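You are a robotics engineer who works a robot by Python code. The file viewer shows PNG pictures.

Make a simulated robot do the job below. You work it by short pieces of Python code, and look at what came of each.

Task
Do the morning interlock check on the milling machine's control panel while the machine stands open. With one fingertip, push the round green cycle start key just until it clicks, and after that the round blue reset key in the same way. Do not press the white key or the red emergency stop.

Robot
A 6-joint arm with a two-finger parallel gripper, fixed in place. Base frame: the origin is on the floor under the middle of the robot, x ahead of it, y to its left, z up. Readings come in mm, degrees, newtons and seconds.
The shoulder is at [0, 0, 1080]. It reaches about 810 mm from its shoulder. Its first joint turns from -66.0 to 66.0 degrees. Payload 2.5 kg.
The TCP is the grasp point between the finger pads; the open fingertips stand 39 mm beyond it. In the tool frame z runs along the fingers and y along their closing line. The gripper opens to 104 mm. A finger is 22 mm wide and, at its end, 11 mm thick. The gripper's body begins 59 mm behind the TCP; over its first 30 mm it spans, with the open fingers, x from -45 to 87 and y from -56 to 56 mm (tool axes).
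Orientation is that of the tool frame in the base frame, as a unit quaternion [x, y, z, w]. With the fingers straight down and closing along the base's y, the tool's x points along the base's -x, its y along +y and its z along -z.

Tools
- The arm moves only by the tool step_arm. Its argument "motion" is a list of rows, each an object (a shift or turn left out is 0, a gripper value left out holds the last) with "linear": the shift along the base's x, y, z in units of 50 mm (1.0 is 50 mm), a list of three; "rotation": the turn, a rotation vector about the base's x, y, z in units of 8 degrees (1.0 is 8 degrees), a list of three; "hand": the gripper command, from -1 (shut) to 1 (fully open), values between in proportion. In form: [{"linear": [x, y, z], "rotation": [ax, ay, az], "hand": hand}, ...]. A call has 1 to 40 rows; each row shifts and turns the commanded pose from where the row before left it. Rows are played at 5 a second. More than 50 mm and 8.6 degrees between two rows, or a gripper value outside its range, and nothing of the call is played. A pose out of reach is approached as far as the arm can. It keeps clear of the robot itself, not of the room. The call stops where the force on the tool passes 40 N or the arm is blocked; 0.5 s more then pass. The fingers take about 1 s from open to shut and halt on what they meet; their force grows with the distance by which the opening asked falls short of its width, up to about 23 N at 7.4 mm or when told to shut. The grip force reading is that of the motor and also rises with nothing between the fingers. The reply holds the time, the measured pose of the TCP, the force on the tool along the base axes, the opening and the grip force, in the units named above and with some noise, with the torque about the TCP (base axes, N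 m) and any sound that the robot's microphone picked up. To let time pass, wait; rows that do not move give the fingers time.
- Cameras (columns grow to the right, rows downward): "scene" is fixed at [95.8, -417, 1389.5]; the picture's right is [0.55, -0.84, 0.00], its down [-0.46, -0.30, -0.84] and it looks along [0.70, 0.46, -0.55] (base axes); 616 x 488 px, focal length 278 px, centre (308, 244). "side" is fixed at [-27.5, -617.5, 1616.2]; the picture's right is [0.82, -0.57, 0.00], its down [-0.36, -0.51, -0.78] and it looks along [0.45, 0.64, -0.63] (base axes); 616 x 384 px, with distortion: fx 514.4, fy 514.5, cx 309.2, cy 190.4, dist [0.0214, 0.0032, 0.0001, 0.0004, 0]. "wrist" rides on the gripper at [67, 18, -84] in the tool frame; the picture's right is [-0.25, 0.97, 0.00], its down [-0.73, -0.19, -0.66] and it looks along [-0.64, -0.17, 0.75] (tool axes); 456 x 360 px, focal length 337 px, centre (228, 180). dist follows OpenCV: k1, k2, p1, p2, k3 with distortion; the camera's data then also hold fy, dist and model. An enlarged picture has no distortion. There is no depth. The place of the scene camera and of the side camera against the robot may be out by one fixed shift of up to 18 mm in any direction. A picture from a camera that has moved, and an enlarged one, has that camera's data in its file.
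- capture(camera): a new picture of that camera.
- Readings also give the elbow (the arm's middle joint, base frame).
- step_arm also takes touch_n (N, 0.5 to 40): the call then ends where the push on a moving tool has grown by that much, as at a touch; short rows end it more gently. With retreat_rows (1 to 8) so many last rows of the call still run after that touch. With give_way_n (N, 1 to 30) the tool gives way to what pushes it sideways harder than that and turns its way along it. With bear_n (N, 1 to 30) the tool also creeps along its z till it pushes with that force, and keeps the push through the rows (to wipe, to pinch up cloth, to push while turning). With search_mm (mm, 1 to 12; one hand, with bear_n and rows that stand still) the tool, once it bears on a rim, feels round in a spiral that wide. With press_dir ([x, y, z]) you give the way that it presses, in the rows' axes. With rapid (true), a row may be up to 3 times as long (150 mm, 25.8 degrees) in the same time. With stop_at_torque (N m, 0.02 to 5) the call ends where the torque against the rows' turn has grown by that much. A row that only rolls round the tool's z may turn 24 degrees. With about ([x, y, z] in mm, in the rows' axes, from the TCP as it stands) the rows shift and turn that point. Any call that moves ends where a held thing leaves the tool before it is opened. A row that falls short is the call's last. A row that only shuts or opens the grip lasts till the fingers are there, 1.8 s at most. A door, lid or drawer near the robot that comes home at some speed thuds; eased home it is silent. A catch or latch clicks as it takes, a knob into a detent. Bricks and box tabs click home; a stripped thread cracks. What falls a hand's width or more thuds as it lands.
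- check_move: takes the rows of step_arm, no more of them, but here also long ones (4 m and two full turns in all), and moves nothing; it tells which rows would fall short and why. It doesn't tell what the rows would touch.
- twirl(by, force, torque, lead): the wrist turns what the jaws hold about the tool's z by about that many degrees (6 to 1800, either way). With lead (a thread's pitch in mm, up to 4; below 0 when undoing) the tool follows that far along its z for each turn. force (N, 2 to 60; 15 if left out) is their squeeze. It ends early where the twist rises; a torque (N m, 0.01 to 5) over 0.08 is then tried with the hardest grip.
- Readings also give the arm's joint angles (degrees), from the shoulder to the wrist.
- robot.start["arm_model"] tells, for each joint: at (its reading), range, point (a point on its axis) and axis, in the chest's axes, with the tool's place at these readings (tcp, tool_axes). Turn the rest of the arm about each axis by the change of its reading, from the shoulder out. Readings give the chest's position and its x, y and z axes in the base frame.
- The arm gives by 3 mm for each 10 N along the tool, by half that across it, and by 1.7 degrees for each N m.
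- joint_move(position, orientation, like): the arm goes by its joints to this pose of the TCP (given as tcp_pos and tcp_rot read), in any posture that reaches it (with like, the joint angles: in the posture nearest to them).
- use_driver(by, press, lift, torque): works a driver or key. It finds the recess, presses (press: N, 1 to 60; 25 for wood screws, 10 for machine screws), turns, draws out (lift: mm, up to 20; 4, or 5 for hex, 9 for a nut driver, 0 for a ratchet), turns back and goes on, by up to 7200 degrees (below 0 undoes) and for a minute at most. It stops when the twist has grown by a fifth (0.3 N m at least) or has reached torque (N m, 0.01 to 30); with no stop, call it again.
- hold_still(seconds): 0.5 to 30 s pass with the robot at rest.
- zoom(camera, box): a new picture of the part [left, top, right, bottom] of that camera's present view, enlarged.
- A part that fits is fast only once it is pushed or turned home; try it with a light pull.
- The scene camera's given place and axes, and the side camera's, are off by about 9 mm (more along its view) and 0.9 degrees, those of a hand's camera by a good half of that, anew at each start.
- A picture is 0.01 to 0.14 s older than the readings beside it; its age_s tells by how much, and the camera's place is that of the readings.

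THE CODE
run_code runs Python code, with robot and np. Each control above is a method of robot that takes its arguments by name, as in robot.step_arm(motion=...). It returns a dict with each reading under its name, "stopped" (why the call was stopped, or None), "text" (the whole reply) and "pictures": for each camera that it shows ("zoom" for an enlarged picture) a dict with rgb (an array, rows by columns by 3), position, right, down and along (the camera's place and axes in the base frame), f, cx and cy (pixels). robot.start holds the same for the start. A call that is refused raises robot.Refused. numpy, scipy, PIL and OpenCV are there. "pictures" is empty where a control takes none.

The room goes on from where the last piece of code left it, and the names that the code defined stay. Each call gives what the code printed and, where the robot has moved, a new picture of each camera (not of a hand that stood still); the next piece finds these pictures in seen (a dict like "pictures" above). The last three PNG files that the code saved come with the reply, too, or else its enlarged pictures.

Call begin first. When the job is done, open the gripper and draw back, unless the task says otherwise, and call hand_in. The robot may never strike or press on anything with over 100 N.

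Request:
begin()

```text
The code runs in /workdir/runs/start0.
time: 0.0
tcp_pos: [372.7, 67.6, 1218.9]
tcp_rot: [-0.001, 1.0, 0.0, 0.001]
ft_force: [-0.8, -0.2, 0.6]
moment: [0.0, 0.03, -0.01]
gripper_width: 103.7
finger_force: 0.0
joint angles: [-10.3, 14.5, 0.0, 73.9, -36.3, 111.6, -26.1]
elbow: [106.5, 19.7, 1391.6]
chest position: [-0.1, 0.1, 1080.5]
chest axes: [[1.0, -0.0002, 0.0], [0.0002, 1.0, 0.0], [0.0, 0.0, 1.0]]
at 0 s; pictures: scene, wrist, side
```

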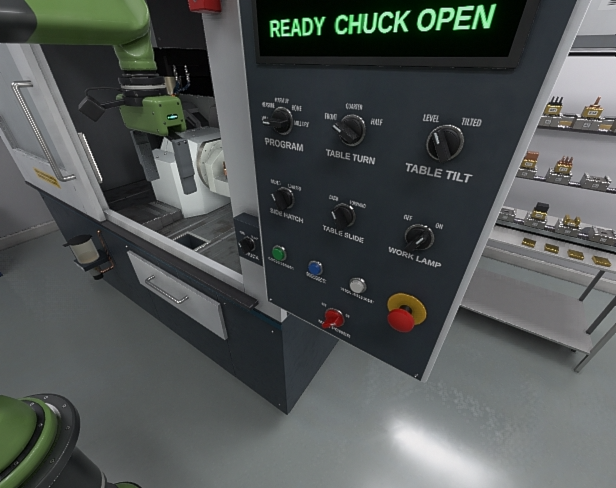

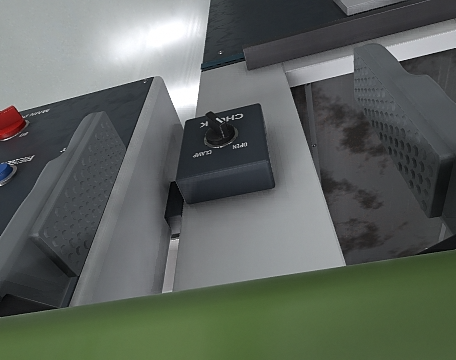

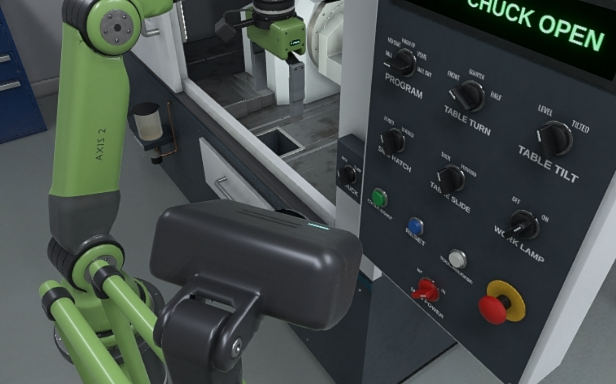

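```python
import numpy as np
from PIL import Image
print(robot.start.keys())
print(robot.start['arm_model'])
for k,v in robot.start['pictures'].items():
    print(k,{a:b for a,b in v.items() if a!='rgb'})
z1=robot.zoom(camera='scene',box=[240,220,440,350])
z2=robot.zoom(camera='side',box=[340,160,540,340])
for z in (z1,z2):
    print({a:b for a,b in z['pictures']['zoom'].items() if a!='rgb'}, z['pictures']['zoom']['rgb'].shape)
```

```text
dict_keys(['stopped', 'text', 'time', 'tcp_pos', 'tcp_rot', 'ft_force', 'moment', 'gripper_width', 'finger_force', 'joint angles', 'elbow', 'chest position', 'chest axes', 'pictures', 'arm_model'])
{'at': [-10.3, 14.53, 0.0, 73.93, -36.34, 111.65, -26.06], 'range': [[-64.0, 64.0], [-84.0, 118.0], [0.0, 0.0], [2.0, 147.0], [-164.0, 164.0], [-164.0, 164.0], [-172.0, 172.0]], 'point': [[0.0, 0.0, -115.0], [0.0, 0.0, 0.0], [24.4, 4.4, 95.8], [107.5, 19.5, 312.6], [191.8, 34.8, 342.2], [372.4, 67.6, 347.2], [372.4, 67.7, 283.2]], 'axis': [[0.0, 0.0, -1.0], [-0.1787, 0.9839, 0.0], [0.0, 0.0, 0.0], [-0.1787, 0.9839, 0.0], [0.9835, 0.1787, 0.0269], [0.3808, 0.7781, -0.4995], [0.0003, 0.0007, -1.0]], 'slides': [False, False, False, False, False, False, False], 'tcp': [372.4, 67.8, 138.7], 'tool_axes': [[-1.0, 0.0003, -0.0003], [0.0003, 1.0, 0.0007], [0.0003, 0.0007, -1.0]]}
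scene {'position': array([  95.8, -417. , 1389.5]), 'right': array([ 0.5487, -0.836 ,  0.    ]), 'down': array([-0.4592, -0.3014, -0.8356]), 'along': array([ 0.6986,  0.4585, -0.5493]), 'f': 278.2, 'cx': 308.0, 'cy': 244.0, 'age_s': 0.024}
wrist {'position': array([ 303.9,   85.7, 1300.4]), 'right': array([ 2.556e-01,  9.668e-01, -9.000e-04]), 'down': array([ 0.7289, -0.192 ,  0.6572]), 'along': array([ 0.6352, -0.1686, -0.7537]), 'f': 337.3, 'cx': 228.0, 'cy': 180.0, 'age_s': 0.033}
side {'position': array([ -27.5, -617.5, 1616.2]), 'right': array([ 0.8197, -0.5728,  0.    ]), 'down': array([-0.3597, -0.5149, -0.7781]), 'along': array([ 0.4457,  0.6379, -0.6281]), 'f': 514.4, 'cx': 309.2, 'cy': 190.4, 'fy': 514.5, 'dist': array([0.0214, 0.0032, 0.0001, 0.0004, 0.    ]), 'model': 'radial', 'age_s': 0.076}
{'position': array([  95.8, -417. , 1389.5]), 'right': array([ 0.5487, -0.836 ,  0.    ]), 'down': array([-0.4592, -0.3014, -0.8356]), 'along': array([ 0.6986,  0.4585, -0.5493]), 'f': 856.8, 'cx': 209.4, 'cy': 117.7, 'age_s': 0.024} (488, 616, 3)
{'position': array([ -27.5, -617.5, 1616.2]), 'right': array([ 0.8197, -0.5728,  0.    ]), 'down': array([-0.3597, -0.5149, -0.7781]), 'along': array([ 0.4457,  0.6379, -0.6281]), 'f': 1102.1, 'cx': 29.0, 'cy': 65.1, 'age_s': 0.076} (385, 616, 3)
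at 0 s; pictures: 002_zoom.png, 003_zoom.png
```

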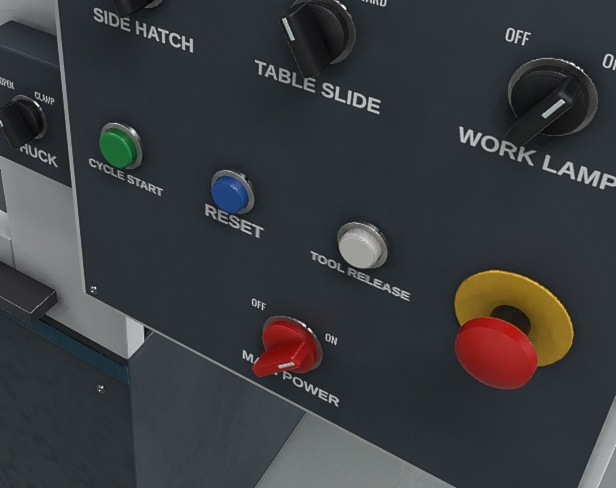

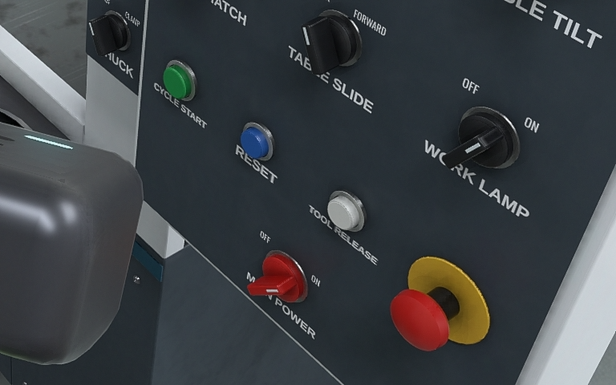

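```python
def ray(c,u,v):
    d=np.array(c['along'])+np.array(c['right'])*(u-c['cx'])/c['f']+np.array(c['down'])*(v-c['cy'])/c.get('fy',c['f'])
    return np.array(c['position'],float),d/np.linalg.norm(d)
def tri(rs):
    A=np.zeros((3,3));b=np.zeros(3)
    for o,d in rs:
        M=np.eye(3)-np.outer(d,d);A+=M;b+=M@o
    p=np.linalg.solve(A,b)
    return p,[round(float(np.linalg.norm(np.cross(p-o,d))),1) for o,d in rs]
def proj(c,p):
    q=np.array(p)-c['position'];z=q@c['along']
    return c['cx']+c['f']*(q@c['right'])/z, c['cy']+c['f']*(q@c['down'])/z
c1=z1['pictures']['zoom'];c2=z2['pictures']['zoom']
pts={'green':((116,149),(176,80)),'blue':((228,194),(253,142)),'white':((358,247),(343,212)),'estop':((494,354),(417,321)),'lamp':((553,108),(473,149)),'power':((286,366),(272,290)),'chuck':((20,120),(108,34))}
for k,(a,b) in pts.items():
    print(k,tri([ray(c1,*a),ray(c2,*b)]))
s=robot.start['pictures']
for k in s: Image.fromarray(s[k]['rgb']).resize((s[k]['rgb'].shape[1]*2,s[k]['rgb'].shape[0]*2),Image.LANCZOS).save(k+'_big.png')
```

```text
green (array([ 484.66866007,  -90.59628349, 1024.07658792]), [10.0, 10.0])
blue (array([ 517.92267482, -161.55648819,  989.4992399 ]), [8.3, 8.3])
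white (array([ 524.0147083 , -261.00877121,  983.86669327]), [5.9, 5.9])
estop (array([ 486.0744967 , -367.34363212,  982.16163214]), [2.9, 2.9])
lamp (array([ 470.79605387, -369.43160132, 1164.84495553]), [6.3, 6.3])
power (array([ 531.5606939 , -206.89007064,  824.6429893 ]), [2.4, 2.4])
chuck (array([ 428.47281127,  -60.65471152, 1074.37348805]), [10.3, 10.3])
at 0 s; pictures: scene_big.png, wrist_big.png, side_big.png
```

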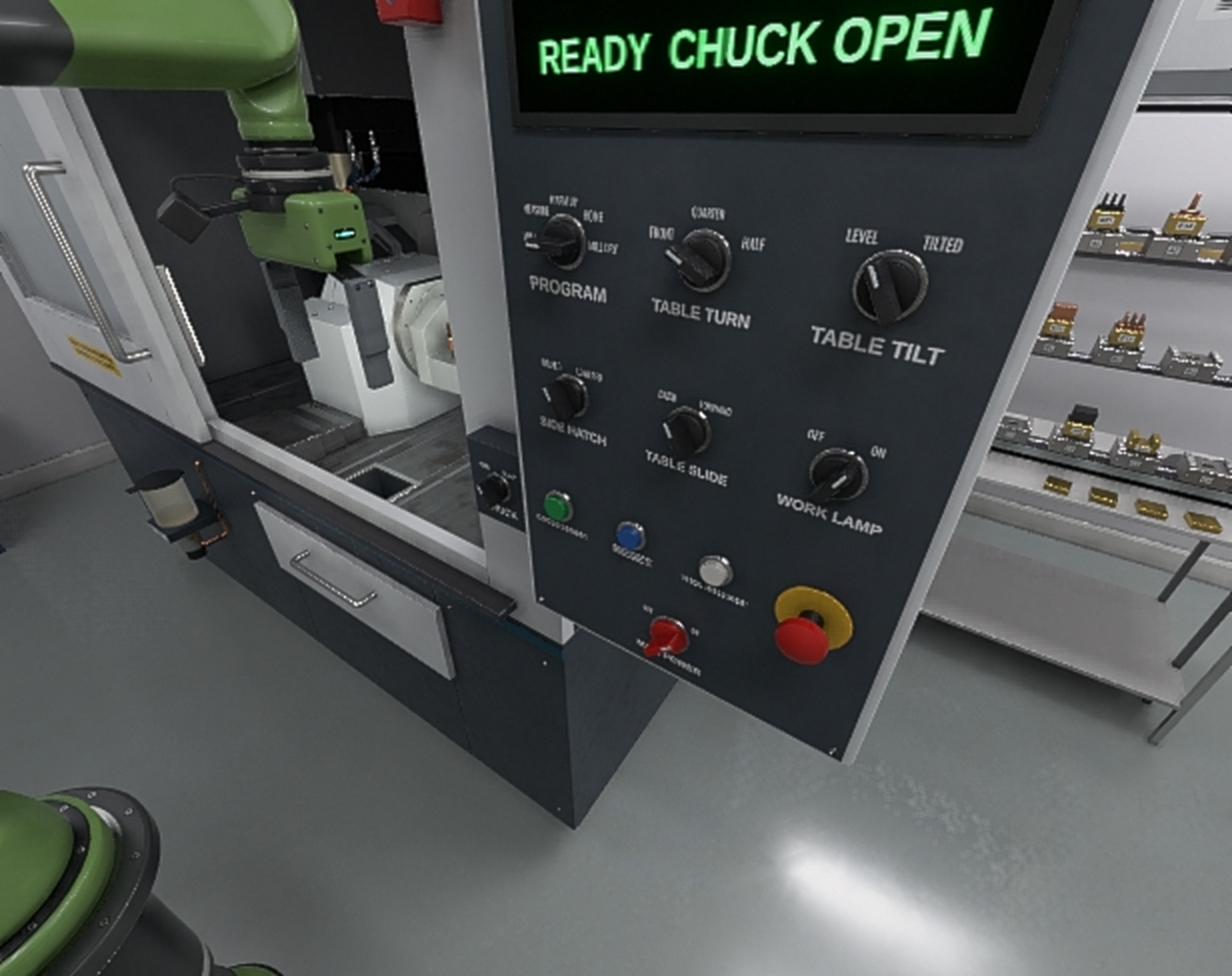

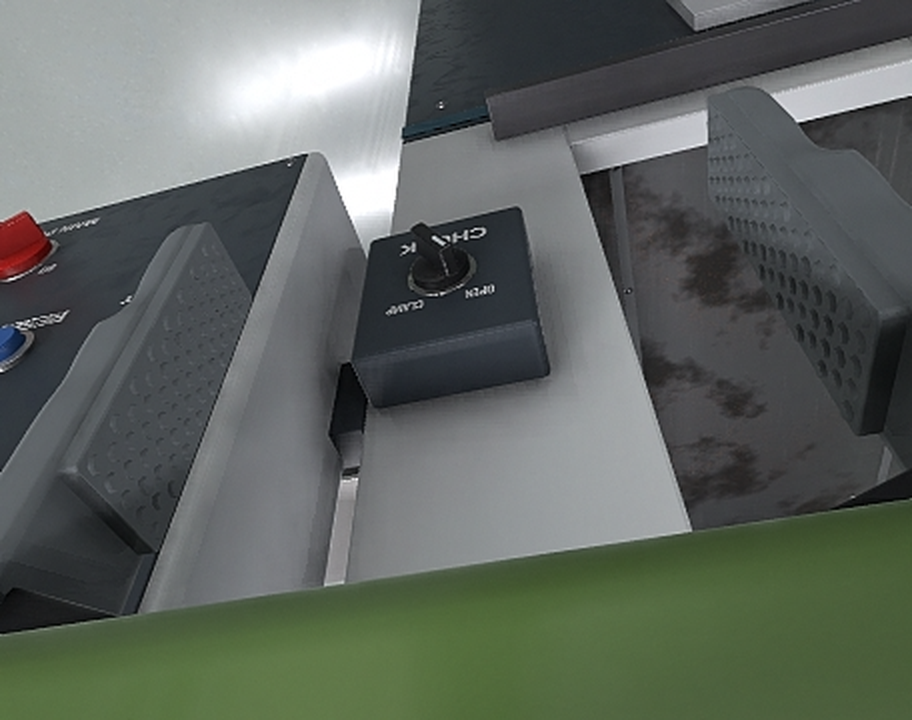

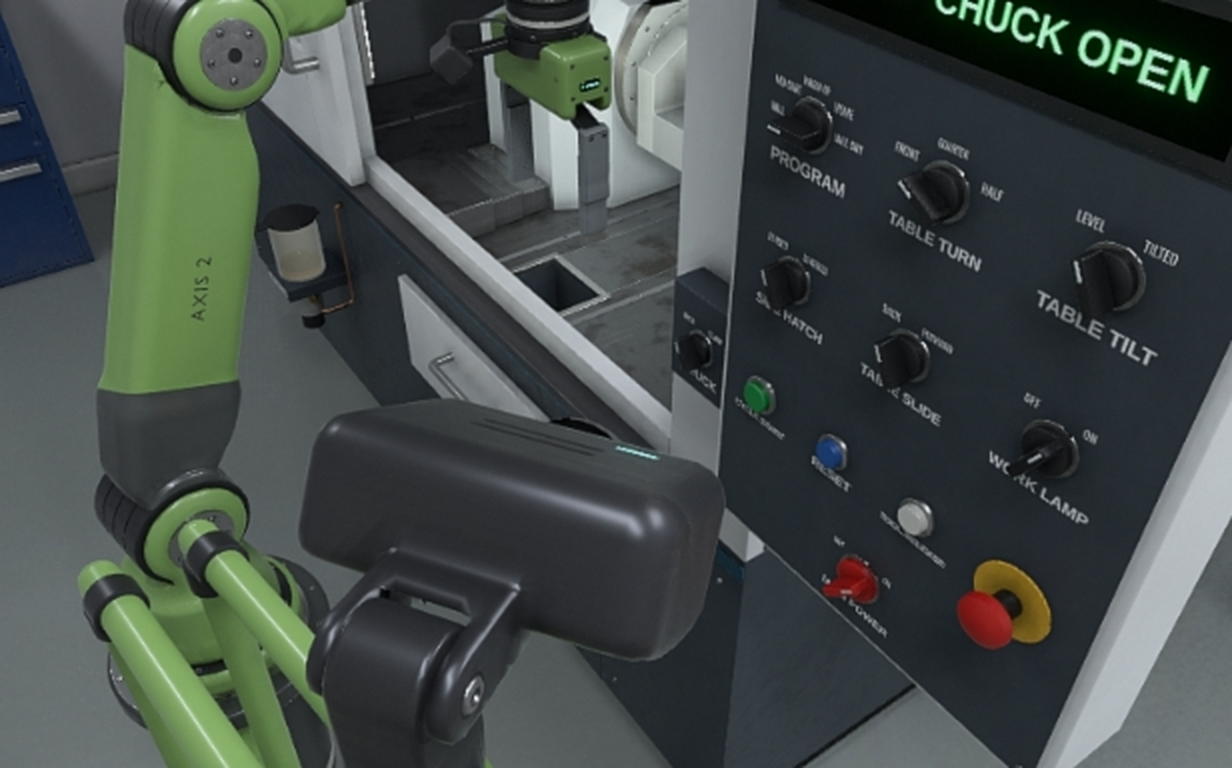

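```python
w=s['wrist'];sc=s['scene'];sd=s['side']
print('blue',tri([ray(c1,228,194),ray(w,-1,170)]), tri([ray(c2,253,142),ray(w,-1,170)]))
print('power',tri([ray(c1,286,366),ray(w,6,113)]))
print('chuck',tri([ray(c1,20,120),ray(w,215,124)]), tri([ray(c2,108,34),ray(w,215,124)]))
print('screw',tri([ray(c1,93,289),ray(w,145,81)]))
print('basescrew',tri([ray(c1,101,389),ray(w,220.5,52.5)]))
for k in s: print(k,proj(s[k],robot.start['tcp_pos']), proj(s[k],np.array(robot.start['tcp_pos'])+[0,52,-39]), proj(s[k],np.array(robot.start['tcp_pos'])+[0,-52,-39]))
```

```text
blue (array([ 456.06249073, -190.29522039, 1045.51447766]), [6.3, 6.3]) (array([ 465.09391554, -204.25235551, 1032.35494249]), [7.5, 7.5])
power (array([ 446.81292562, -243.27674707,  926.90879997]), [6.7, 6.7])
chuck (array([ 483.03986366,   23.95287647, 1008.69756157]), [7.7, 7.7]) (array([499.77397775,  19.03728034, 982.14211222]), [8.6, 8.6])
screw (array([459.28692881, -64.8110213 , 896.49218951]), [2.4, 2.4])
basescrew (array([534.51815991,   9.12595721, 649.90336988]), [0.8, 0.8])
scene (np.float64(169.70860873799492), np.float64(172.63551059070284)) (np.float64(159.18909670982706), np.float64(186.94513187290622)) (np.float64(192.9061131566563), np.float64(198.78074576732322))
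wrist (np.float64(228.49746930970676), np.float64(180.1924400237863)) (np.float64(360.1584345098448), np.float64(86.89910201357738)) (np.float64(112.5738679883426), np.float64(144.07821047581388))
side (np.float64(270.91085111987604), np.float64(78.84708285406997)) (np.float64(256.69707590437974), np.float64(87.81068061979181)) (np.float64(288.4166251035341), np.float64(112.03216241128345))
at 0 s; pictures: none, as the robot has not moved
```

```python
def plane_n(c,a,b):
    n=np.cross(ray(c,*a)[1],ray(c,*b)[1]);return n/np.linalg.norm(n)
def h(a): return (a[0]/2,a[1]/2)
n1=plane_n(sc,h((540,603)),h((846,763)))
n2=plane_n(sc,h((516,126)),h((1030,136)))
d=np.cross(n1,n2);d/=np.linalg.norm(d);print('horizontal',d)
for n in (n1,n2,plane_n(c1,(116,149),(358,247)),plane_n(c2,(176,80),(343,212)),plane_n(w,h((50,222)),h((308,154)))):
    d=np.cross(n,[0,0,1]);print(d/np.linalg.norm(d))
n3=plane_n(sc,h((480,0)),h((537,600)));n4=plane_n(sc,h((846,763)),h((1160,0)))
d=np.cross(n3,n4);print('vertical',d/np.linalg.norm(d))
# plane guess
def hit(c,u,v,p0,n):
    o,d=ray(c,u,v);return o+d*((np.array(p0)-o)@n)/(d@n)
```

```text
horizontal [-0.00169723 -0.9999517  -0.00968099]
[ 0.00872719  0.99996192 -0.        ]
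[ 0.54383749  0.83919055 -0.        ]
[ 2.04085750e-04  9.99999979e-01 -0.00000000e+00]
[-0.00366144  0.9999933   0.        ]
[ 0.00146189 -0.99999893  0.        ]
vertical [ 0.0081515  -0.0045639   0.99995636]
at 0 s; pictures: none, as the robot has not moved
```

```python
from scipy.spatial.transform import Rotation as R
cur=robot.start
Rdown=R.from_quat([0,1,0,0])
def ori(pitch,yaw=0,roll=0):
    # pitch: degrees raised from straight down towards +x
    return R.from_euler('z',yaw,degrees=True)*R.from_euler('y',-pitch,degrees=True)*Rdown*R.from_euler('z',roll,degrees=True)
def rows_between(p0,R0,p1,R1,step=25,astep=5,hand=None):
    dp=np.array(p1,float)-np.array(p0,float);rv=np.degrees((R1*R0.inv()).as_rotvec())
    n=int(max(1,np.ceil(np.linalg.norm(dp)/step),np.ceil(np.linalg.norm(rv)/astep)))
    r={'linear':list(dp/n/50),'rotation':list(rv/n/8)}
    if hand is not None:r['hand']=hand
    return [dict(r) for _ in range(n)]
def plan(wps,**k):
    p=np.array(cur['tcp_pos']);Q=R.from_quat(cur['tcp_rot']);rows=[]
    for p1,Q1 in wps:
        rows+=rows_between(p,Q,p1,Q1,**k);p,Q=np.array(p1,float),Q1
    return rows
def go(rows,**k):
    global cur
    cur=robot.step_arm(motion=rows,**k);print(cur['text']);return cur
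rows=plan([([300,50,1219],ori(0)),([300,-60,1150],ori(25)),([330,-150,1060],ori(45))])
print(len(rows));print(robot.check_move(motion=rows)['text'])
for P,Q in [([411,-120,1045],ori(90)),([411,-190,1045],ori(90)),([360,-120,1045],ori(90)),([360,-120,1060],ori(70))]:
    print(P,robot.check_move(motion=plan([([300,50,1219],ori(0)),([300,-60,1150],ori(25)),([330,-150,1060],ori(45)),(P,Q)],step=50,astep=8))['text'])
```

```text
15
every row is in reach
[411, -120, 1045] would fall short: row 12, 13, 14, 15 (row 12: joint 3, 6 at its end (1 is at the shoulder); short by 14.0 mm and 7.0 degrees; another posture of the arm reaches the last pose)
[411, -190, 1045] would fall short: row 12, 13, 14, 15 (row 12: joint 6 at its end (1 is at the shoulder); short by 12.0 mm and 6.0 degrees; another posture of the arm reaches the last pose)
[360, -120, 1045] would fall short: row 12, 13, 14, 15 (row 12: joint 3, 6 at its end (1 is at the shoulder); short by 7.0 mm and 7.0 degrees; no clear posture reaches the last pose from here; it does with the tool turned by [0.0, 0.0, 15.0] degrees about the base axes)
[360, -120, 1060] would fall short: row 12, 13 (row 12: joint 3, 6 at its end (1 is at the shoulder); short by 7.0 mm and 4.0 degrees; no clear posture reaches the last pose from here; it does with the tool turned by [0.0, 15.0, 0.0] degrees about the base axes)
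at 0 s; pictures: scene, wrist, side
```

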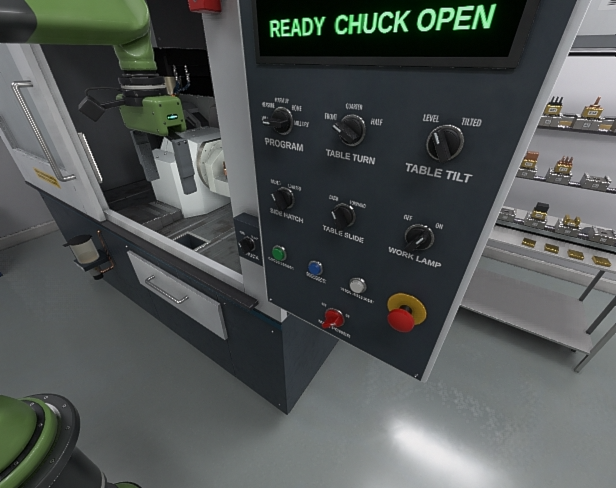

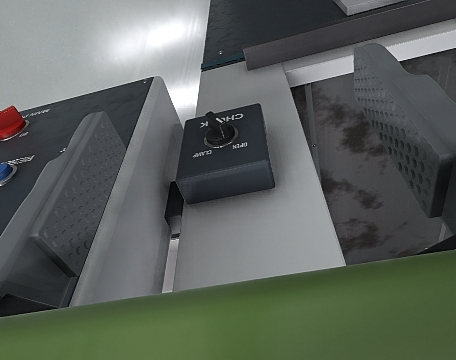

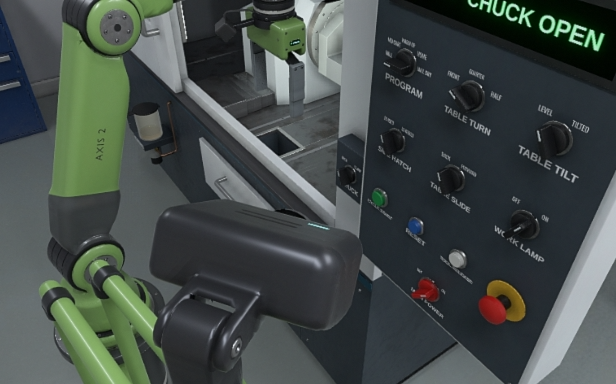

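```python
from scipy.optimize import least_squares
am=robot.start['arm_model'];q0=np.array(am['at']);PT=np.array(am['point'],float)+[0,0,1080.3];AX=np.array(am['axis'],float)
rng=np.array(am['range']);idx=[0,1,3,4,5,6]
T0=np.array(am['tcp'])+[0,0,1080.3];Rt0=R.from_matrix(np.array(am['tool_axes']).T)
def fk(q,allp=False):
    Rm=np.eye(3);t=np.zeros(3);ps=[]
    for i in idx:
        ps.append(Rm@PT[i]+t)
        Ri=R.from_rotvec(AX[i]/np.linalg.norm(AX[i])*np.radians(q[i]-q0[i])).as_matrix()
        t=Rm@(PT[i]-Ri@PT[i])+t;Rm=Rm@Ri
    out=(Rm@T0+t,R.from_matrix(Rm)*Rt0)
    return out+(ps,) if allp else out
def ik(P,Q,qs):
    def f(x):
        q=np.zeros(7);q[idx]=x;p,r=fk(q)
        return np.r_[p-P,200*(r*Q.inv()).as_rotvec()]
    o=least_squares(f,np.array(qs)[idx],method='lm');q=np.zeros(7);q[idx]=o.x
    return q,np.linalg.norm(o.fun)
def follow(wps,q=None,n=6):
    q=np.array(cur['joint angles'] if q is None else q);p,Q=fk(q);out=[]
    for p1,Q1 in wps:
        rv=(Q1*Q.inv()).as_rotvec()
        for a in np.linspace(0,1,n+1)[1:]:
            q,e=ik(p+(np.array(p1)-p)*a,R.from_rotvec(rv*a)*Q,q)
        p,Q=np.array(p1,float),Q1;out.append((q.copy(),e))
    return out
np.set_printoptions(precision=1,suppress=True,linewidth=150)
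pre=[([300,50,1219],ori(0)),([300,-60,1150],ori(25)),([330,-150,1060],ori(45))]
for o in follow(pre):print(o)
qv=follow(pre)[-1][0]
for y in (-120,-190):
  for pitch in (55,65,75,90):
    for yaw in (-20,0,15):
        Q=ori(pitch,yaw);tip=np.array([452,y,1045.]);P=tip-Q.apply([0,0,39])
        q,e=follow([(P,Q)],qv)[-1];q2,e2=follow([(P-[35,0,0],Q)],qv)[-1]
        print(y,pitch,yaw,q,round(e,1),q2)
```

```text
(array([ -9.5,   1. ,   0. ,  91. , -33.9, 106.6, -24.4]), np.float64(4.570517699667693e-13))
(array([ 15.8, -12. ,   0. , 122.7,  -4.8,  53.1, -34.9]), np.float64(6.514309367018998e-13))
(array([  39.4,    4.4,    0. ,  138.8,   83.8,   30.9, -129.9]), np.float64(4.0779787844447637e-13))
-120 55 -20 [  11.    11.9    0.   134.7  193.1   26.  -199.7] 0.0 [  12.6    7.3    0.   141.6  187.6   28.2 -196.4]
-120 55 0 [  25.7   13.3    0.   132.6  121.1   31.6 -155.9] 0.0 [  29.2    9.2    0.   138.9  118.2   34.9 -158. ]
-120 55 15 [  33.9   17.5    0.   125.7   86.4   44.9 -145.3] 0.0 [  37.9   13.8    0.   131.8   84.7   48.  -149.3]
-120 65 -20 [  10.2   16.2    0.   141.7  179.8   50.5 -198.6] 0.0 [  11.8   12.5    0.   148.7  175.9   54.2 -198. ]
-120 65 0 [  27.8   17.5    0.   139.2  129.5   52.6 -178.8] 0.0 [  31.9   14.2    0.   145.4  125.2   56.6 -180.9]
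-120 65 15 [  37.1   21.6    0.   131.1   96.9   59.5 -168.1] 0.0 [  41.6   18.7    0.   136.9   93.2   63.  -171.7]
-120 75 -20 [   9.5   23.9    0.   146.5  169.3   77.5 -203.8] 0.0 [  11.2   21.9    0.   153.7  164.8   83.8 -204.9]
-120 75 0 [  29.4   24.9    0.   143.6  126.9   76.7 -195.4] 0.0 [  34.    22.9    0.   149.9  121.3   81.8 -199.1]
-120 75 15 [  39.4   28.1    0.   134.5   98.5   77.3 -186.3] 0.0 [  44.3   26.     0.   140.2   93.6   80.9 -190.4]
-120 90 -20 [   9.1   39.8    0.   148.1  149.6  120.9 -219.9] 0.0 [  10.8   40.8    0.   155.3  139.6  134.3 -227.3]
-120 90 0 [  30.4   39.8    0.   144.9  111.2  115.4 -220.7] 0.0 [  35.3   40.1    0.   151.1  101.6  123.  -229.2]
-120 90 15 [  40.8   40.7    0.   135.4   90.3  106.4 -210.6] 0.0 [  45.9   40.     0.   140.9   83.4  110.1 -216.4]
-190 55 -20 [  24.8   14.8    0.   130.2  162.7   23.4 -178. ] 0.0 [  28.    10.7    0.   136.7  156.2   26.6 -175.6]
-190 55 0 [  37.3   18.1    0.   124.7   99.7   36.8 -145.2] 0.0 [  41.5   14.6    0.   130.5   97.4   40.4 -148.7]
-190 55 15 [  43.4   23.2    0.   115.8   72.1   51.7 -140.6] 0.0 [  47.6   20.     0.   121.4   70.5   54.7 -145.2]
-190 65 -20 [  25.1   18.5    0.   137.2  160.4   47.5 -189.2] 0.0 [  28.8   15.1    0.   143.7  155.    51.5 -189. ]
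-190 65 0 [  39.8   21.8    0.   130.8  111.9   53.5 -169.8] 0.0 [  44.6   18.9    0.   136.4  107.5   57.4 -172.5]
-190 65 15 [  46.5   26.8    0.   120.5   82.7   63.1 -161.2] 0.0 [  51.1   24.2    0.   125.8   79.3   66.4 -165. ]
-190 75 -20 [  25.4   25.4    0.   142.   153.6   73.5 -199.2] 0.0 [  29.3   23.3    0.   148.6  147.7   79.2 -201. ]
-190 75 0 [  41.7   28.     0.   134.7  113.    73.6 -187.6] 0.0 [  46.9   26.     0.   140.2  107.5   77.8 -191. ]
-190 75 15 [  48.7   32.4    0.   123.5   86.3   77.6 -178.2] 0.0 [  53.5   30.4    0.   128.5   81.7   80.9 -182. ]
-190 90 -20 [  25.6   39.8    0.   143.6  136.6  114.4 -218.1] 0.0 [  29.7   40.     0.   150.1  126.7  124.3 -225.2]
-190 90 0 [  42.9   40.6    0.   135.9  103.5  105.9 -211.2] 0.0 [  48.2   40.     0.   141.2   95.9  110.6 -216.7]
-190 90 15 [  50.    43.1    0.   124.2   82.7  102.1 -200.2] 0.0 [  55.    41.9    0.   129.    76.6  105.2 -204.7]
at 0 s; pictures: none, as the robot has not moved
```

```python
r=go(plan([([300,50,1219],ori(0)),([300,-60,1150],ori(25)),([320,-150,1070],ori(45))],step=18,astep=3.5))
views=[robot.capture(camera='wrist')['pictures']['wrist']]
```

```text
time: 4.5
tcp_pos: [319.6, -151.0, 1069.9]
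tcp_rot: [0.001, 0.924, 0.002, 0.383]
ft_force: [0.7, -0.4, -1.3]
moment: [0.0, 0.03, 0.0]
gripper_width: 103.7
finger_force: 0.0
joint angles: [41.1, 1.8, 0.0, 139.0, 77.6, 32.3, -125.0]
elbow: [28.6, -26.7, 1408.7]
joints allow a turn about the tool's z of: [290.0, -50.0]
chest position: [-0.1, 0.1, 1080.5]
chest axes: [[1.0, 0.0, 0.0], [0.0, 1.0, 0.0], [0.0, 0.0, 1.0]]
at 5 s; pictures: scene, wrist, side
```

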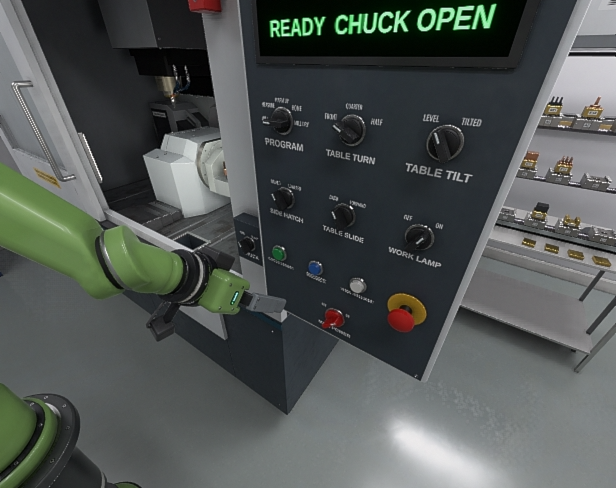

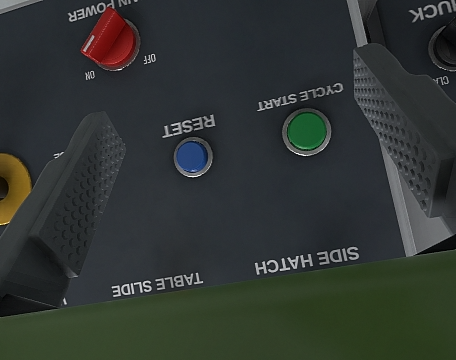

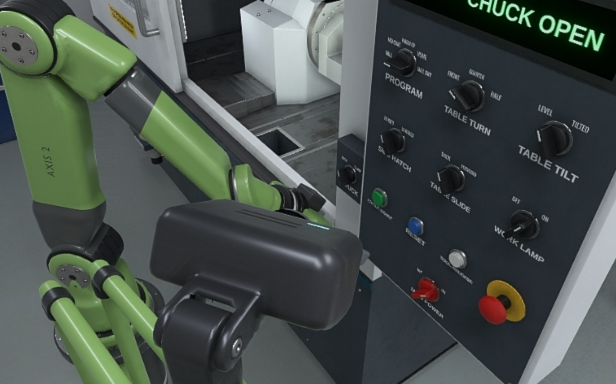

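```python
import cv2
def blob(c,col):
    a=c['rgb'].astype(int);r_,g_,b_=a[...,0],a[...,1],a[...,2]
    m=((g_-r_>35)&(g_-b_>18)&(r_<0.55*g_)) if col=='g' else ((b_-r_>45)&(b_-g_>25))
    n,l,st,ce=cv2.connectedComponentsWithStats(m.astype(np.uint8))
    if n<2:return None
    i=1+np.argmax(st[1:,4]);pts=np.argwhere(l==i)[:,::-1].astype(np.float32)
    hull=cv2.convexHull(pts);M=cv2.moments(hull)
    return (M['m10']/M['m00']+.5,M['m01']/M['m00']+.5),st[i]
def shot():
    robot.hold_still(seconds=0.5)
    return robot.capture(camera='wrist')['pictures']['wrist']
views=[shot()]
for P in ([340,-185,1070],[350,-120,1030],[355,-115,1085]):
    cur=robot.step_arm(motion=plan([(P,ori(45))],step=15));print(cur['tcp_pos'],cur['stopped'],cur['joint angles'])
    views.append(shot())
for v in views:print(v['position'],blob(v,'g'),blob(v,'b'))
Image.fromarray(np.vstack([np.hstack([views[0]['rgb'],views[1]['rgb']]),np.hstack([views[2]['rgb'],views[3]['rgb']])])).save('views.png')
```

```text
[342.8, -182.8, 1070.3] None [43.0, 7.3, 0.0, 131.5, 72.1, 33.6, -121.7]
[347.3, -120.0, 1032.4] None [31.3, 9.0, 0.0, 142.2, 109.8, 28.3, -149.4]
[354.1, -116.7, 1082.8] None [29.6, 1.2, 0.0, 135.9, 78.5, 23.9, -112.0]
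[ 213.2 -132.2 1081.5] ((306.3133949191686, 130.4336412625096), array([ 287,  112,   38,   37, 1097], dtype=int32)) ((191.06441570881222, 156.27298850574712), array([176, 141,  30,  30, 725], dtype=int32))
[ 234.2 -165.3 1080.9] ((352.74159746935544, 116.46955318307631), array([337,  94,  35,  40, 832], dtype=int32)) ((227.56568914956011, 141.43763440860215), array([211, 124,  33,  34, 886], dtype=int32))
[ 239.2 -103.3 1042.8] ((276.0517598343685, 189.35533126293996), array([ 255,  169,   42,   41, 1314], dtype=int32)) ((151.1525993883792, 214.5071355759429), array([135, 198,  33,  33, 845], dtype=int32))
[ 246.6  -98.8 1093.6] ((254.87268689859363, 113.11127559832222), array([ 234,   92,   42,   42, 1358], dtype=int32)) ((132.2721920289855, 142.48097826086956), array([117, 126,  30,  34, 708], dtype=int32))
at 10 s; pictures: scene, wrist, side, views.png
```

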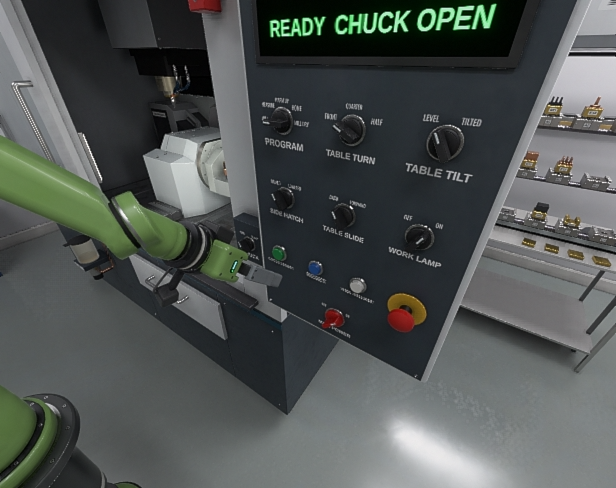

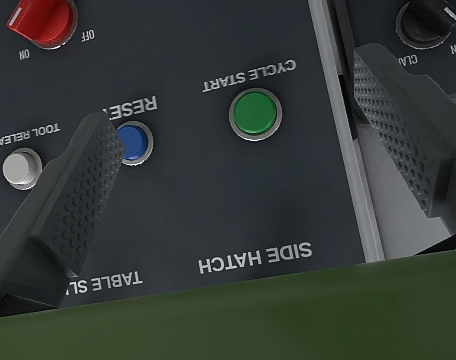

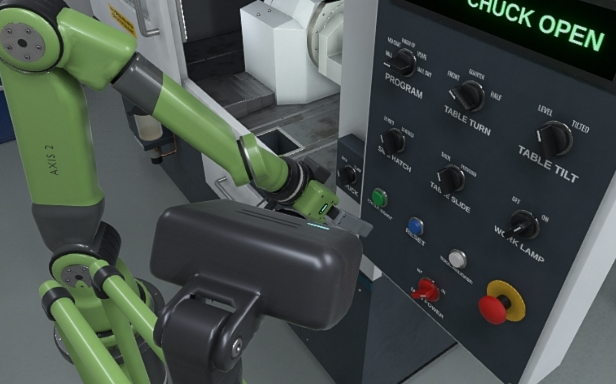

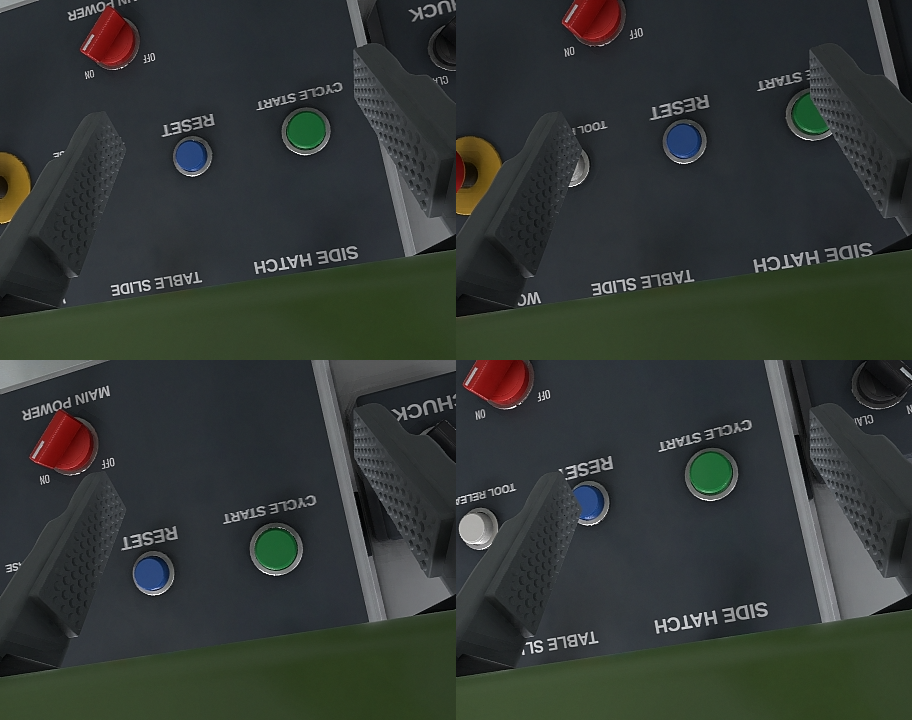

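```python
G,e=tri([ray(views[i],*blob(views[i],'g')[0]) for i in (0,2,3)]);print('G',G,e)
B,e=tri([ray(views[i],*blob(views[i],'b')[0]) for i in (0,1,2)]);print('B',B,e)
for nm,K,col in (('G',G,'g'),('B',B,'b')):
    v=views[0];print(nm,'dia',2*np.sqrt(blob(v,col)[1][4]/np.pi)*((K-v['position'])@v['along'])/v['f'])
print(tri([ray(views[i],*blob(views[i],'g')[0]) for i in (0,2,3)]+[ray(c1,118,148),ray(c2,177,79)]))
print(tri([ray(views[i],*blob(views[i],'b')[0]) for i in (0,1,2)]+[ray(c1,229,193),ray(c2,254,141)]))
zz=robot.zoom(camera='side',box=[360,175,440,245])
zz=robot.zoom(camera='wrist',box=[0,20,456,280])
```

```text
G [ 463.9 -110.6 1035.6] [0.3, 0.6, 0.8]
B [ 459.6 -198.6 1036.3] [0.6, 1.1, 0.6]
G dia 27.316370408079926
B dia 23.142016936668295
(array([ 469.9, -108.5, 1037.1]), [3.3, 3.2, 3.4, 13.9, 6.3])
(array([ 469.1, -199.1, 1037.1]), [2.8, 3.9, 3.0, 13.1, 6.7])
at 10 s; pictures: 025_zoom.png, 026_zoom.png
```

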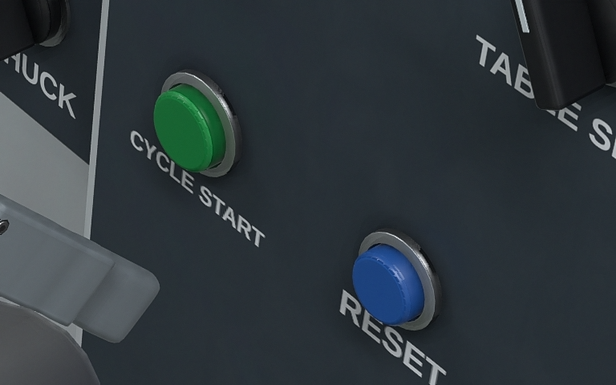

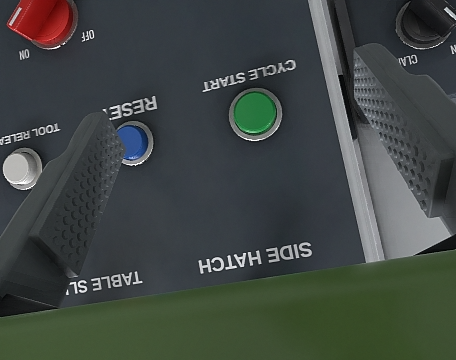

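```python
W=34.
hand=2*W/104-1
def tcp_for(tip,Q): return np.array(tip,float)-Q.apply([0,W/2+6.5,39])
for pitch,yaw in ((70,0),(75,0),(75,5),(80,5),(80,10)):
    Q=ori(pitch,yaw,90)
    wps=[([345,-130,1060],ori(45,0,90)),([365,-140,1045],ori(55,0,90))]+[(tcp_for(K+np.array([dx,0,0]),Q),Q) for K,dx in ((G,-30),(G,3),(G,-30),(B,-30),(B,3))]
    print(pitch,yaw,[ (round(o[0][3]),round(o[0][6])) for o in follow(wps)], robot.check_move(motion=plan(wps,step=50,astep=8))['text'])
print(Q.as_matrix())
```

```text
70 0 [(139, -39), (142, -76), (148, -109), (142, -105), (148, -109), (137, -99), (132, -95)] would fall short: row 16 (row 16: joint 3 at its end (1 is at the shoulder); short by 11.0 mm and 4.0 degrees; another posture of the arm reaches the last pose)
75 0 [(139, -39), (142, -76), (149, -117), (143, -112), (149, -117), (138, -107), (133, -103)] would fall short: row 16, 17 (row 16: joint 3 at its end (1 is at the shoulder); short by 7.0 mm and 3.0 degrees; another posture of the arm reaches the last pose)
75 5 [(139, -39), (142, -76), (147, -115), (141, -110), (147, -115), (135, -104), (130, -100)] every row is in reach
80 5 [(139, -39), (142, -76), (147, -123), (141, -118), (147, -123), (135, -111), (130, -107)] every row is in reach
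80 10 [(139, -39), (142, -76), (144, -120), (138, -115), (144, -120), (131, -107), (126, -103)] every row is in reach
[[-0.2  0.2  1. ]
 [ 1.   0.   0.2]
 [-0.   1.  -0.2]]
at 10 s; pictures: scene, wrist, side
```

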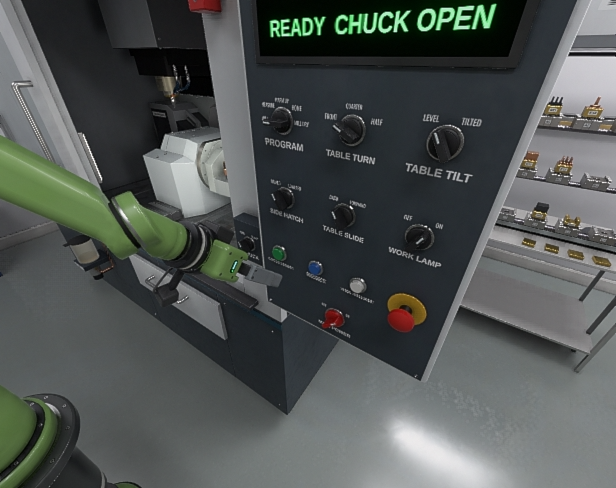

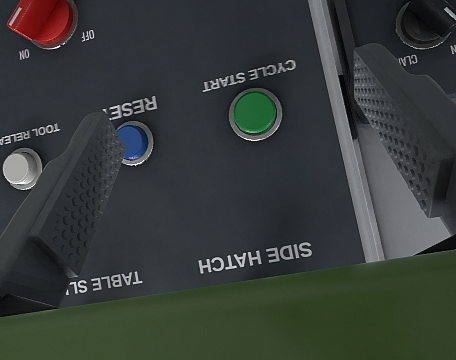

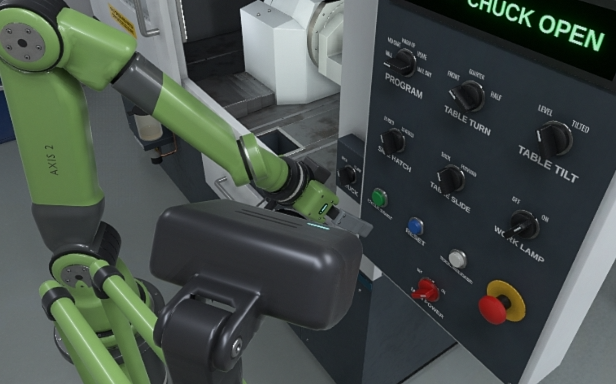

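```python
vposes=[]
def shot2():
    global cur
    cur=robot.hold_still(seconds=0.5)
    c=robot.capture(camera='wrist')['pictures']['wrist'];return c
for P,Q in (([340,-130,1065],ori(45,0,45)),([340,-110,1060],ori(45,0,90)),([365,-130,1040],ori(62,7,90))):
    cur=robot.step_arm(motion=plan([(P,Q)],step=12,astep=4));print(cur['tcp_pos'],cur['stopped'],cur['joint angles'],cur['ft_force'])
    views.append(shot2())
for v in views[4:]:print(v['position'],blob(v,'g'),blob(v,'b'))
Image.fromarray(np.hstack([v['rgb'] for v in views[4:]])).save('views.png')
```

```text
[340.3, -129.2, 1065.9] None [33.7, 3.0, 0.0, 139.0, 88.0, 26.8, -82.1] [0.9, -0.1, -0.5]
[340.8, -108.5, 1058.0] None [29.4, 2.6, 0.0, 141.9, 98.9, 24.2, -44.2] [-0.1, 0.2, -0.2]
[365.2, -131.9, 1041.7] None [40.4, 17.7, 0.0, 143.6, 106.4, 59.2, -87.8] [-0.7, 0.8, 0.3]
[ 256.5  -68.4 1097.7] ((336.4843031730014, 78.92717793474604), array([ 316,   54,   38,   49, 1487], dtype=int32)) ((257.05036565227647, 176.64295824486908), array([242, 161,  30,  31, 737], dtype=int32))
[ 293.1  -41.9 1127.6] ((362.8245249164016, 21.26323301525161), array([ 336,    0,   55,   47, 2044], dtype=int32)) ((361.46130566364025, 153.0974924340683), array([344, 138,  35,  30, 800], dtype=int32))
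[ 290.6  -73.  1095.8] ((311.11240481998965, 22.26240112367857), array([ 283,    0,   58,   49, 2263], dtype=int32)) ((320.0542490646713, 168.48966684482448), array([301, 152,  38,  33, 966], dtype=int32))
at 19 s; pictures: scene, wrist, side, views.png
```

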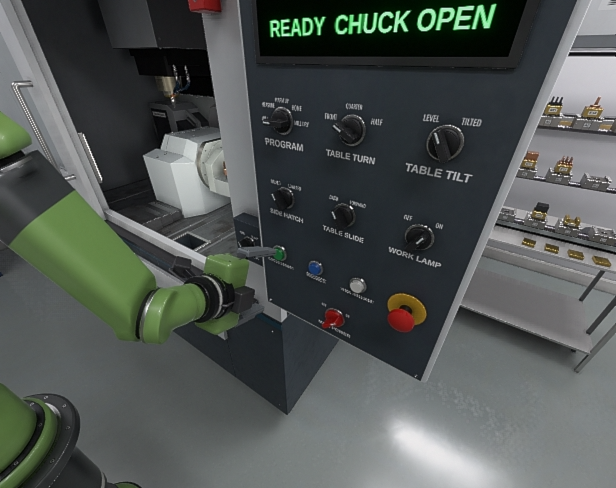

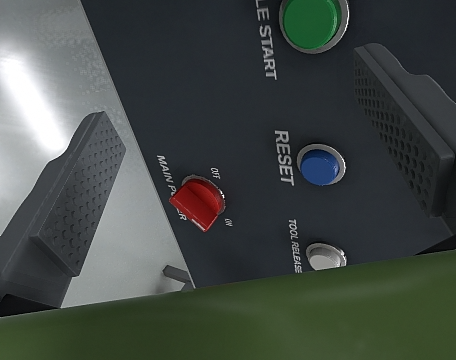

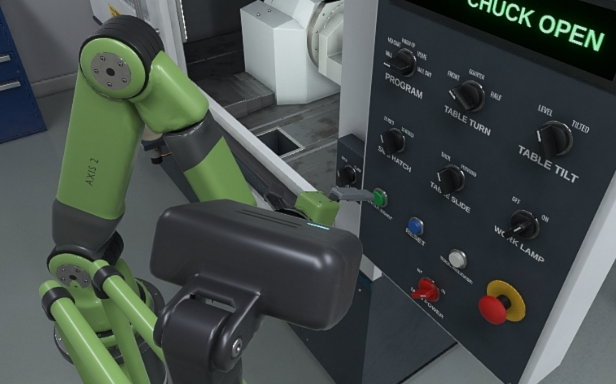

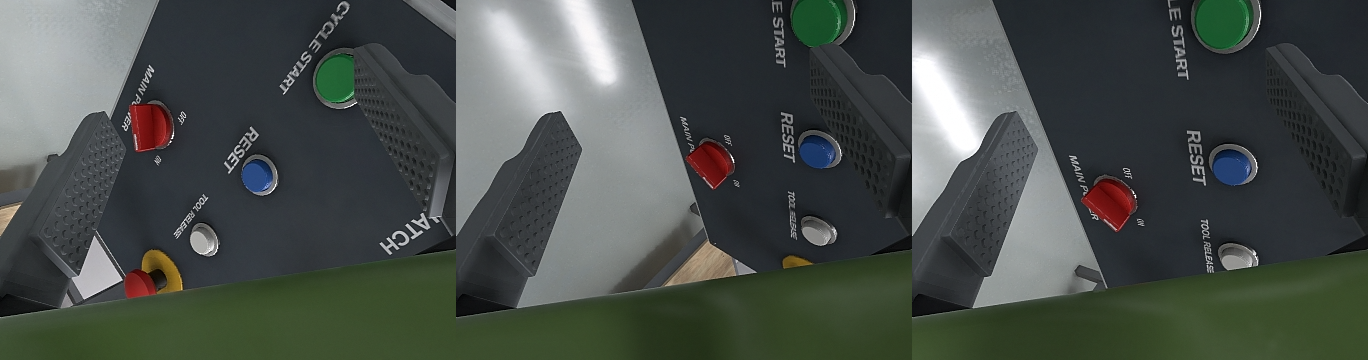

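```python
obs=[(i,0,blob(views[i],'g')[0]) for i in (0,2,3)]+[(i,1,blob(views[i],'b')[0]) for i in (0,1,2,4,5,6)]+[(5,0,(363,19.5)),(6,0,(311,21))]
def camfix(c,x):
    M=np.array([c['right'],c['down'],c['along']]).T
    M2=M@R.from_rotvec(np.radians(x[3:6])).as_matrix()
    d=dict(c);d['position']=c['position']+M@x[:3];d['right'],d['down'],d['along']=M2.T;return d
def res(x):
    o=[]
    for i,k,uv in obs:
        o+=list((np.array(proj(camfix(views[i],x),x[6+3*k:9+3*k]))-uv)/1.2)
    return np.r_[o,x[:3]/3.5,x[3:6]/0.4]
o=least_squares(res,np.r_[np.zeros(6),G,B]);X=o.x;print(X,o.fun)
print(np.sqrt(np.diag(np.linalg.inv(o.jac.T@o.jac))))
for sg in (1,-1):
  for xx in (-11,0,11):
    p=np.array(cur['tcp_pos'])+R.from_quat(cur['tcp_rot']).apply([xx,sg*52,39]);print(sg,xx,np.array(proj(views[-1],p)),np.array(proj(camfix(views[-1],X),p)))
```

```text
[  -0.3    2.7   -2.4   -0.1    0.2    0.2  458.9 -110.4 1039.5  460.1 -198.7 1039.2] [ 0.4 -0.3  0.5  0.  -1.5  0.1  0.1 -0.7  0.4  1.2  0.1 -0.9  0.4  0.5  0.5 -0.1 -0.9  0.7  0.2  0.4 -0.2 -0.8 -0.1  0.8 -0.7 -0.3  0.5  0.5]
[1.3 1.6 2.  0.4 0.3 0.3 2.  0.6 1.2 2.  0.9 1.3]
1 -11 [362.2 105.6] [359.   99.3]
1 0 [362.3  80.8] [358.9  74.6]
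1 11 [362.3  53.1] [358.8  47.2]
-1 -11 [126.9 156.7] [127.6 150.9]
-1 0 [115.8 137.2] [116.7 131.4]
-1 11 [103.6 115.7] [104.6 110. ]
at 19 s; pictures: none, as the robot has not moved
```

```python
G=np.array([457,-110.4,1039.3]);B=np.array([457,-198.7,1039.3])
Qp=ori(80,8,90)
cur=robot.step_arm(motion=[{'hand':hand}]*5);print(cur['gripper_width'])
rows=plan([(tcp_for(G+[-26,0,0],Qp),Qp)],step=6,astep=2.5)
print(robot.check_move(motion=rows)['text'])
r=go(rows+[{}]*3,touch_n=5)
Q=R.from_quat(cur['tcp_rot']);print('tip',cur['tcp_pos']+Q.apply([0,cur['gripper_width']/2+6.5,39]))
zz=robot.zoom(camera='side',box=[330,160,430,240]);zz=robot.zoom(camera='scene',box=[230,220,330,300])
```

```text
34.5
every row is in reach
time: 23.3
tcp_pos: [388.1, -116.7, 1021.5]
tcp_rot: [0.503, 0.579, 0.485, 0.422]
ft_force: [0.2, -0.3, -0.2]
mean force: [0.15, 0.22, 0.32]
moment: [-0.03, 0.03, -0.03]
gripper_width: 34.5
finger_force: 0.1
joint angles: [38.2, 36.7, 0.0, 145.8, 104.2, 98.1, -121.8]
elbow: [171.5, -136.5, 1326.2]
joints allow a turn about the tool's z of: [290.0, -50.0]
chest position: [-0.1, 0.1, 1080.5]
chest axes: [[1.0, 0.0, 0.0], [0.0, 1.0, 0.0], [0.0, 0.0, 1.0]]
tip [ 430.2 -110.8 1038.1]
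at 23 s; pictures: scene, wrist, side, 046_zoom.png, 047_zoom.png
```

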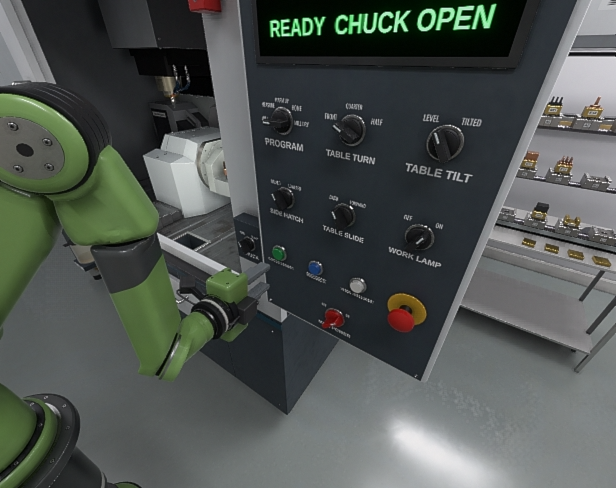

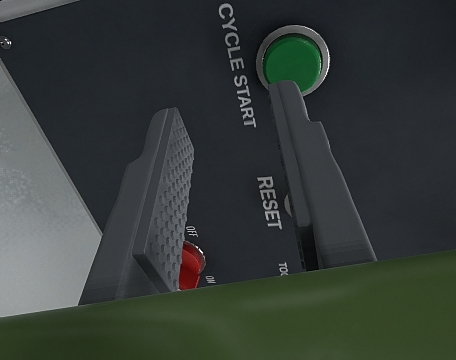

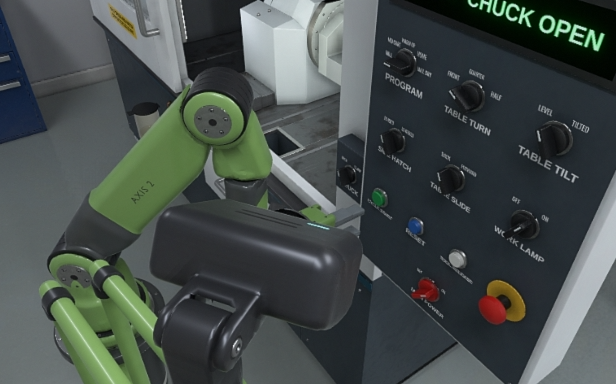

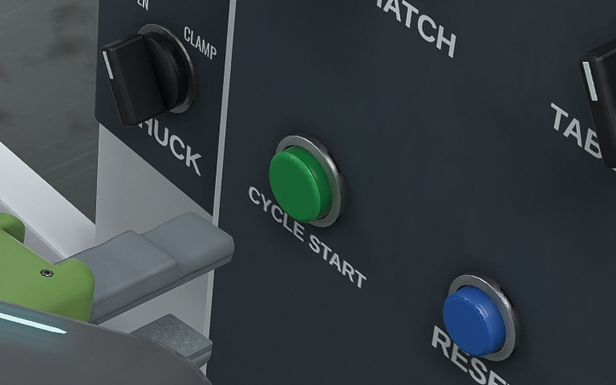

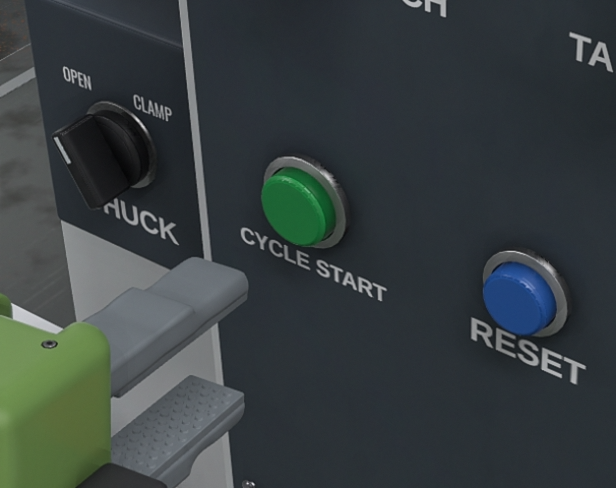

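```python
def tip(r=None):
    r=r or cur
    return np.array(r['tcp_pos'])+R.from_quat(r['tcp_rot']).apply([0,W/2+6.5,39])
c=camfix(seen['wrist'],X);print(np.array(proj(c,G)),np.array(proj(c,tip())),blob(seen['wrist'],'g'))
r=go(plan([(tcp_for(G+[-9,0,0],Qp),Qp)],step=3)+[{}]*3,touch_n=2.5)
print('tip',tip())
zz=robot.zoom(camera='side',box=[345,170,415,230]);zz=robot.zoom(camera='scene',box=[245,225,315,285]);zz=robot.zoom(camera='wrist',box=[200,10,380,160])
```

```text
[292.4  70.6] [285.9  92.9] ((292.9749822316986, 64.04761904761904), array([ 264,   37,   56,   55, 2206], dtype=int32))
time: 25.3
tcp_pos: [407.3, -116.3, 1020.9]
tcp_rot: [0.503, 0.579, 0.485, 0.422]
ft_force: [-0.2, 0.0, -0.6]
mean force: [-0.31, 0.26, -0.23]
moment: [0.0, -0.02, 0.0]
gripper_width: 34.5
finger_force: 0.0
joint angles: [35.5, 36.9, 0.0, 142.7, 107.7, 95.4, -118.5]
elbow: [179.2, -127.6, 1327.5]
joints allow a turn about the tool's z of: [290.0, -50.0]
chest position: [-0.1, 0.1, 1080.5]
chest axes: [[1.0, 0.0, 0.0], [0.0, 1.0, 0.0], [0.0, 0.0, 1.0]]
tip [ 449.4 -110.4 1037.2]
at 25 s; pictures: scene, wrist, side, 050_zoom.png, 051_zoom.png, 052_zoom.png
```

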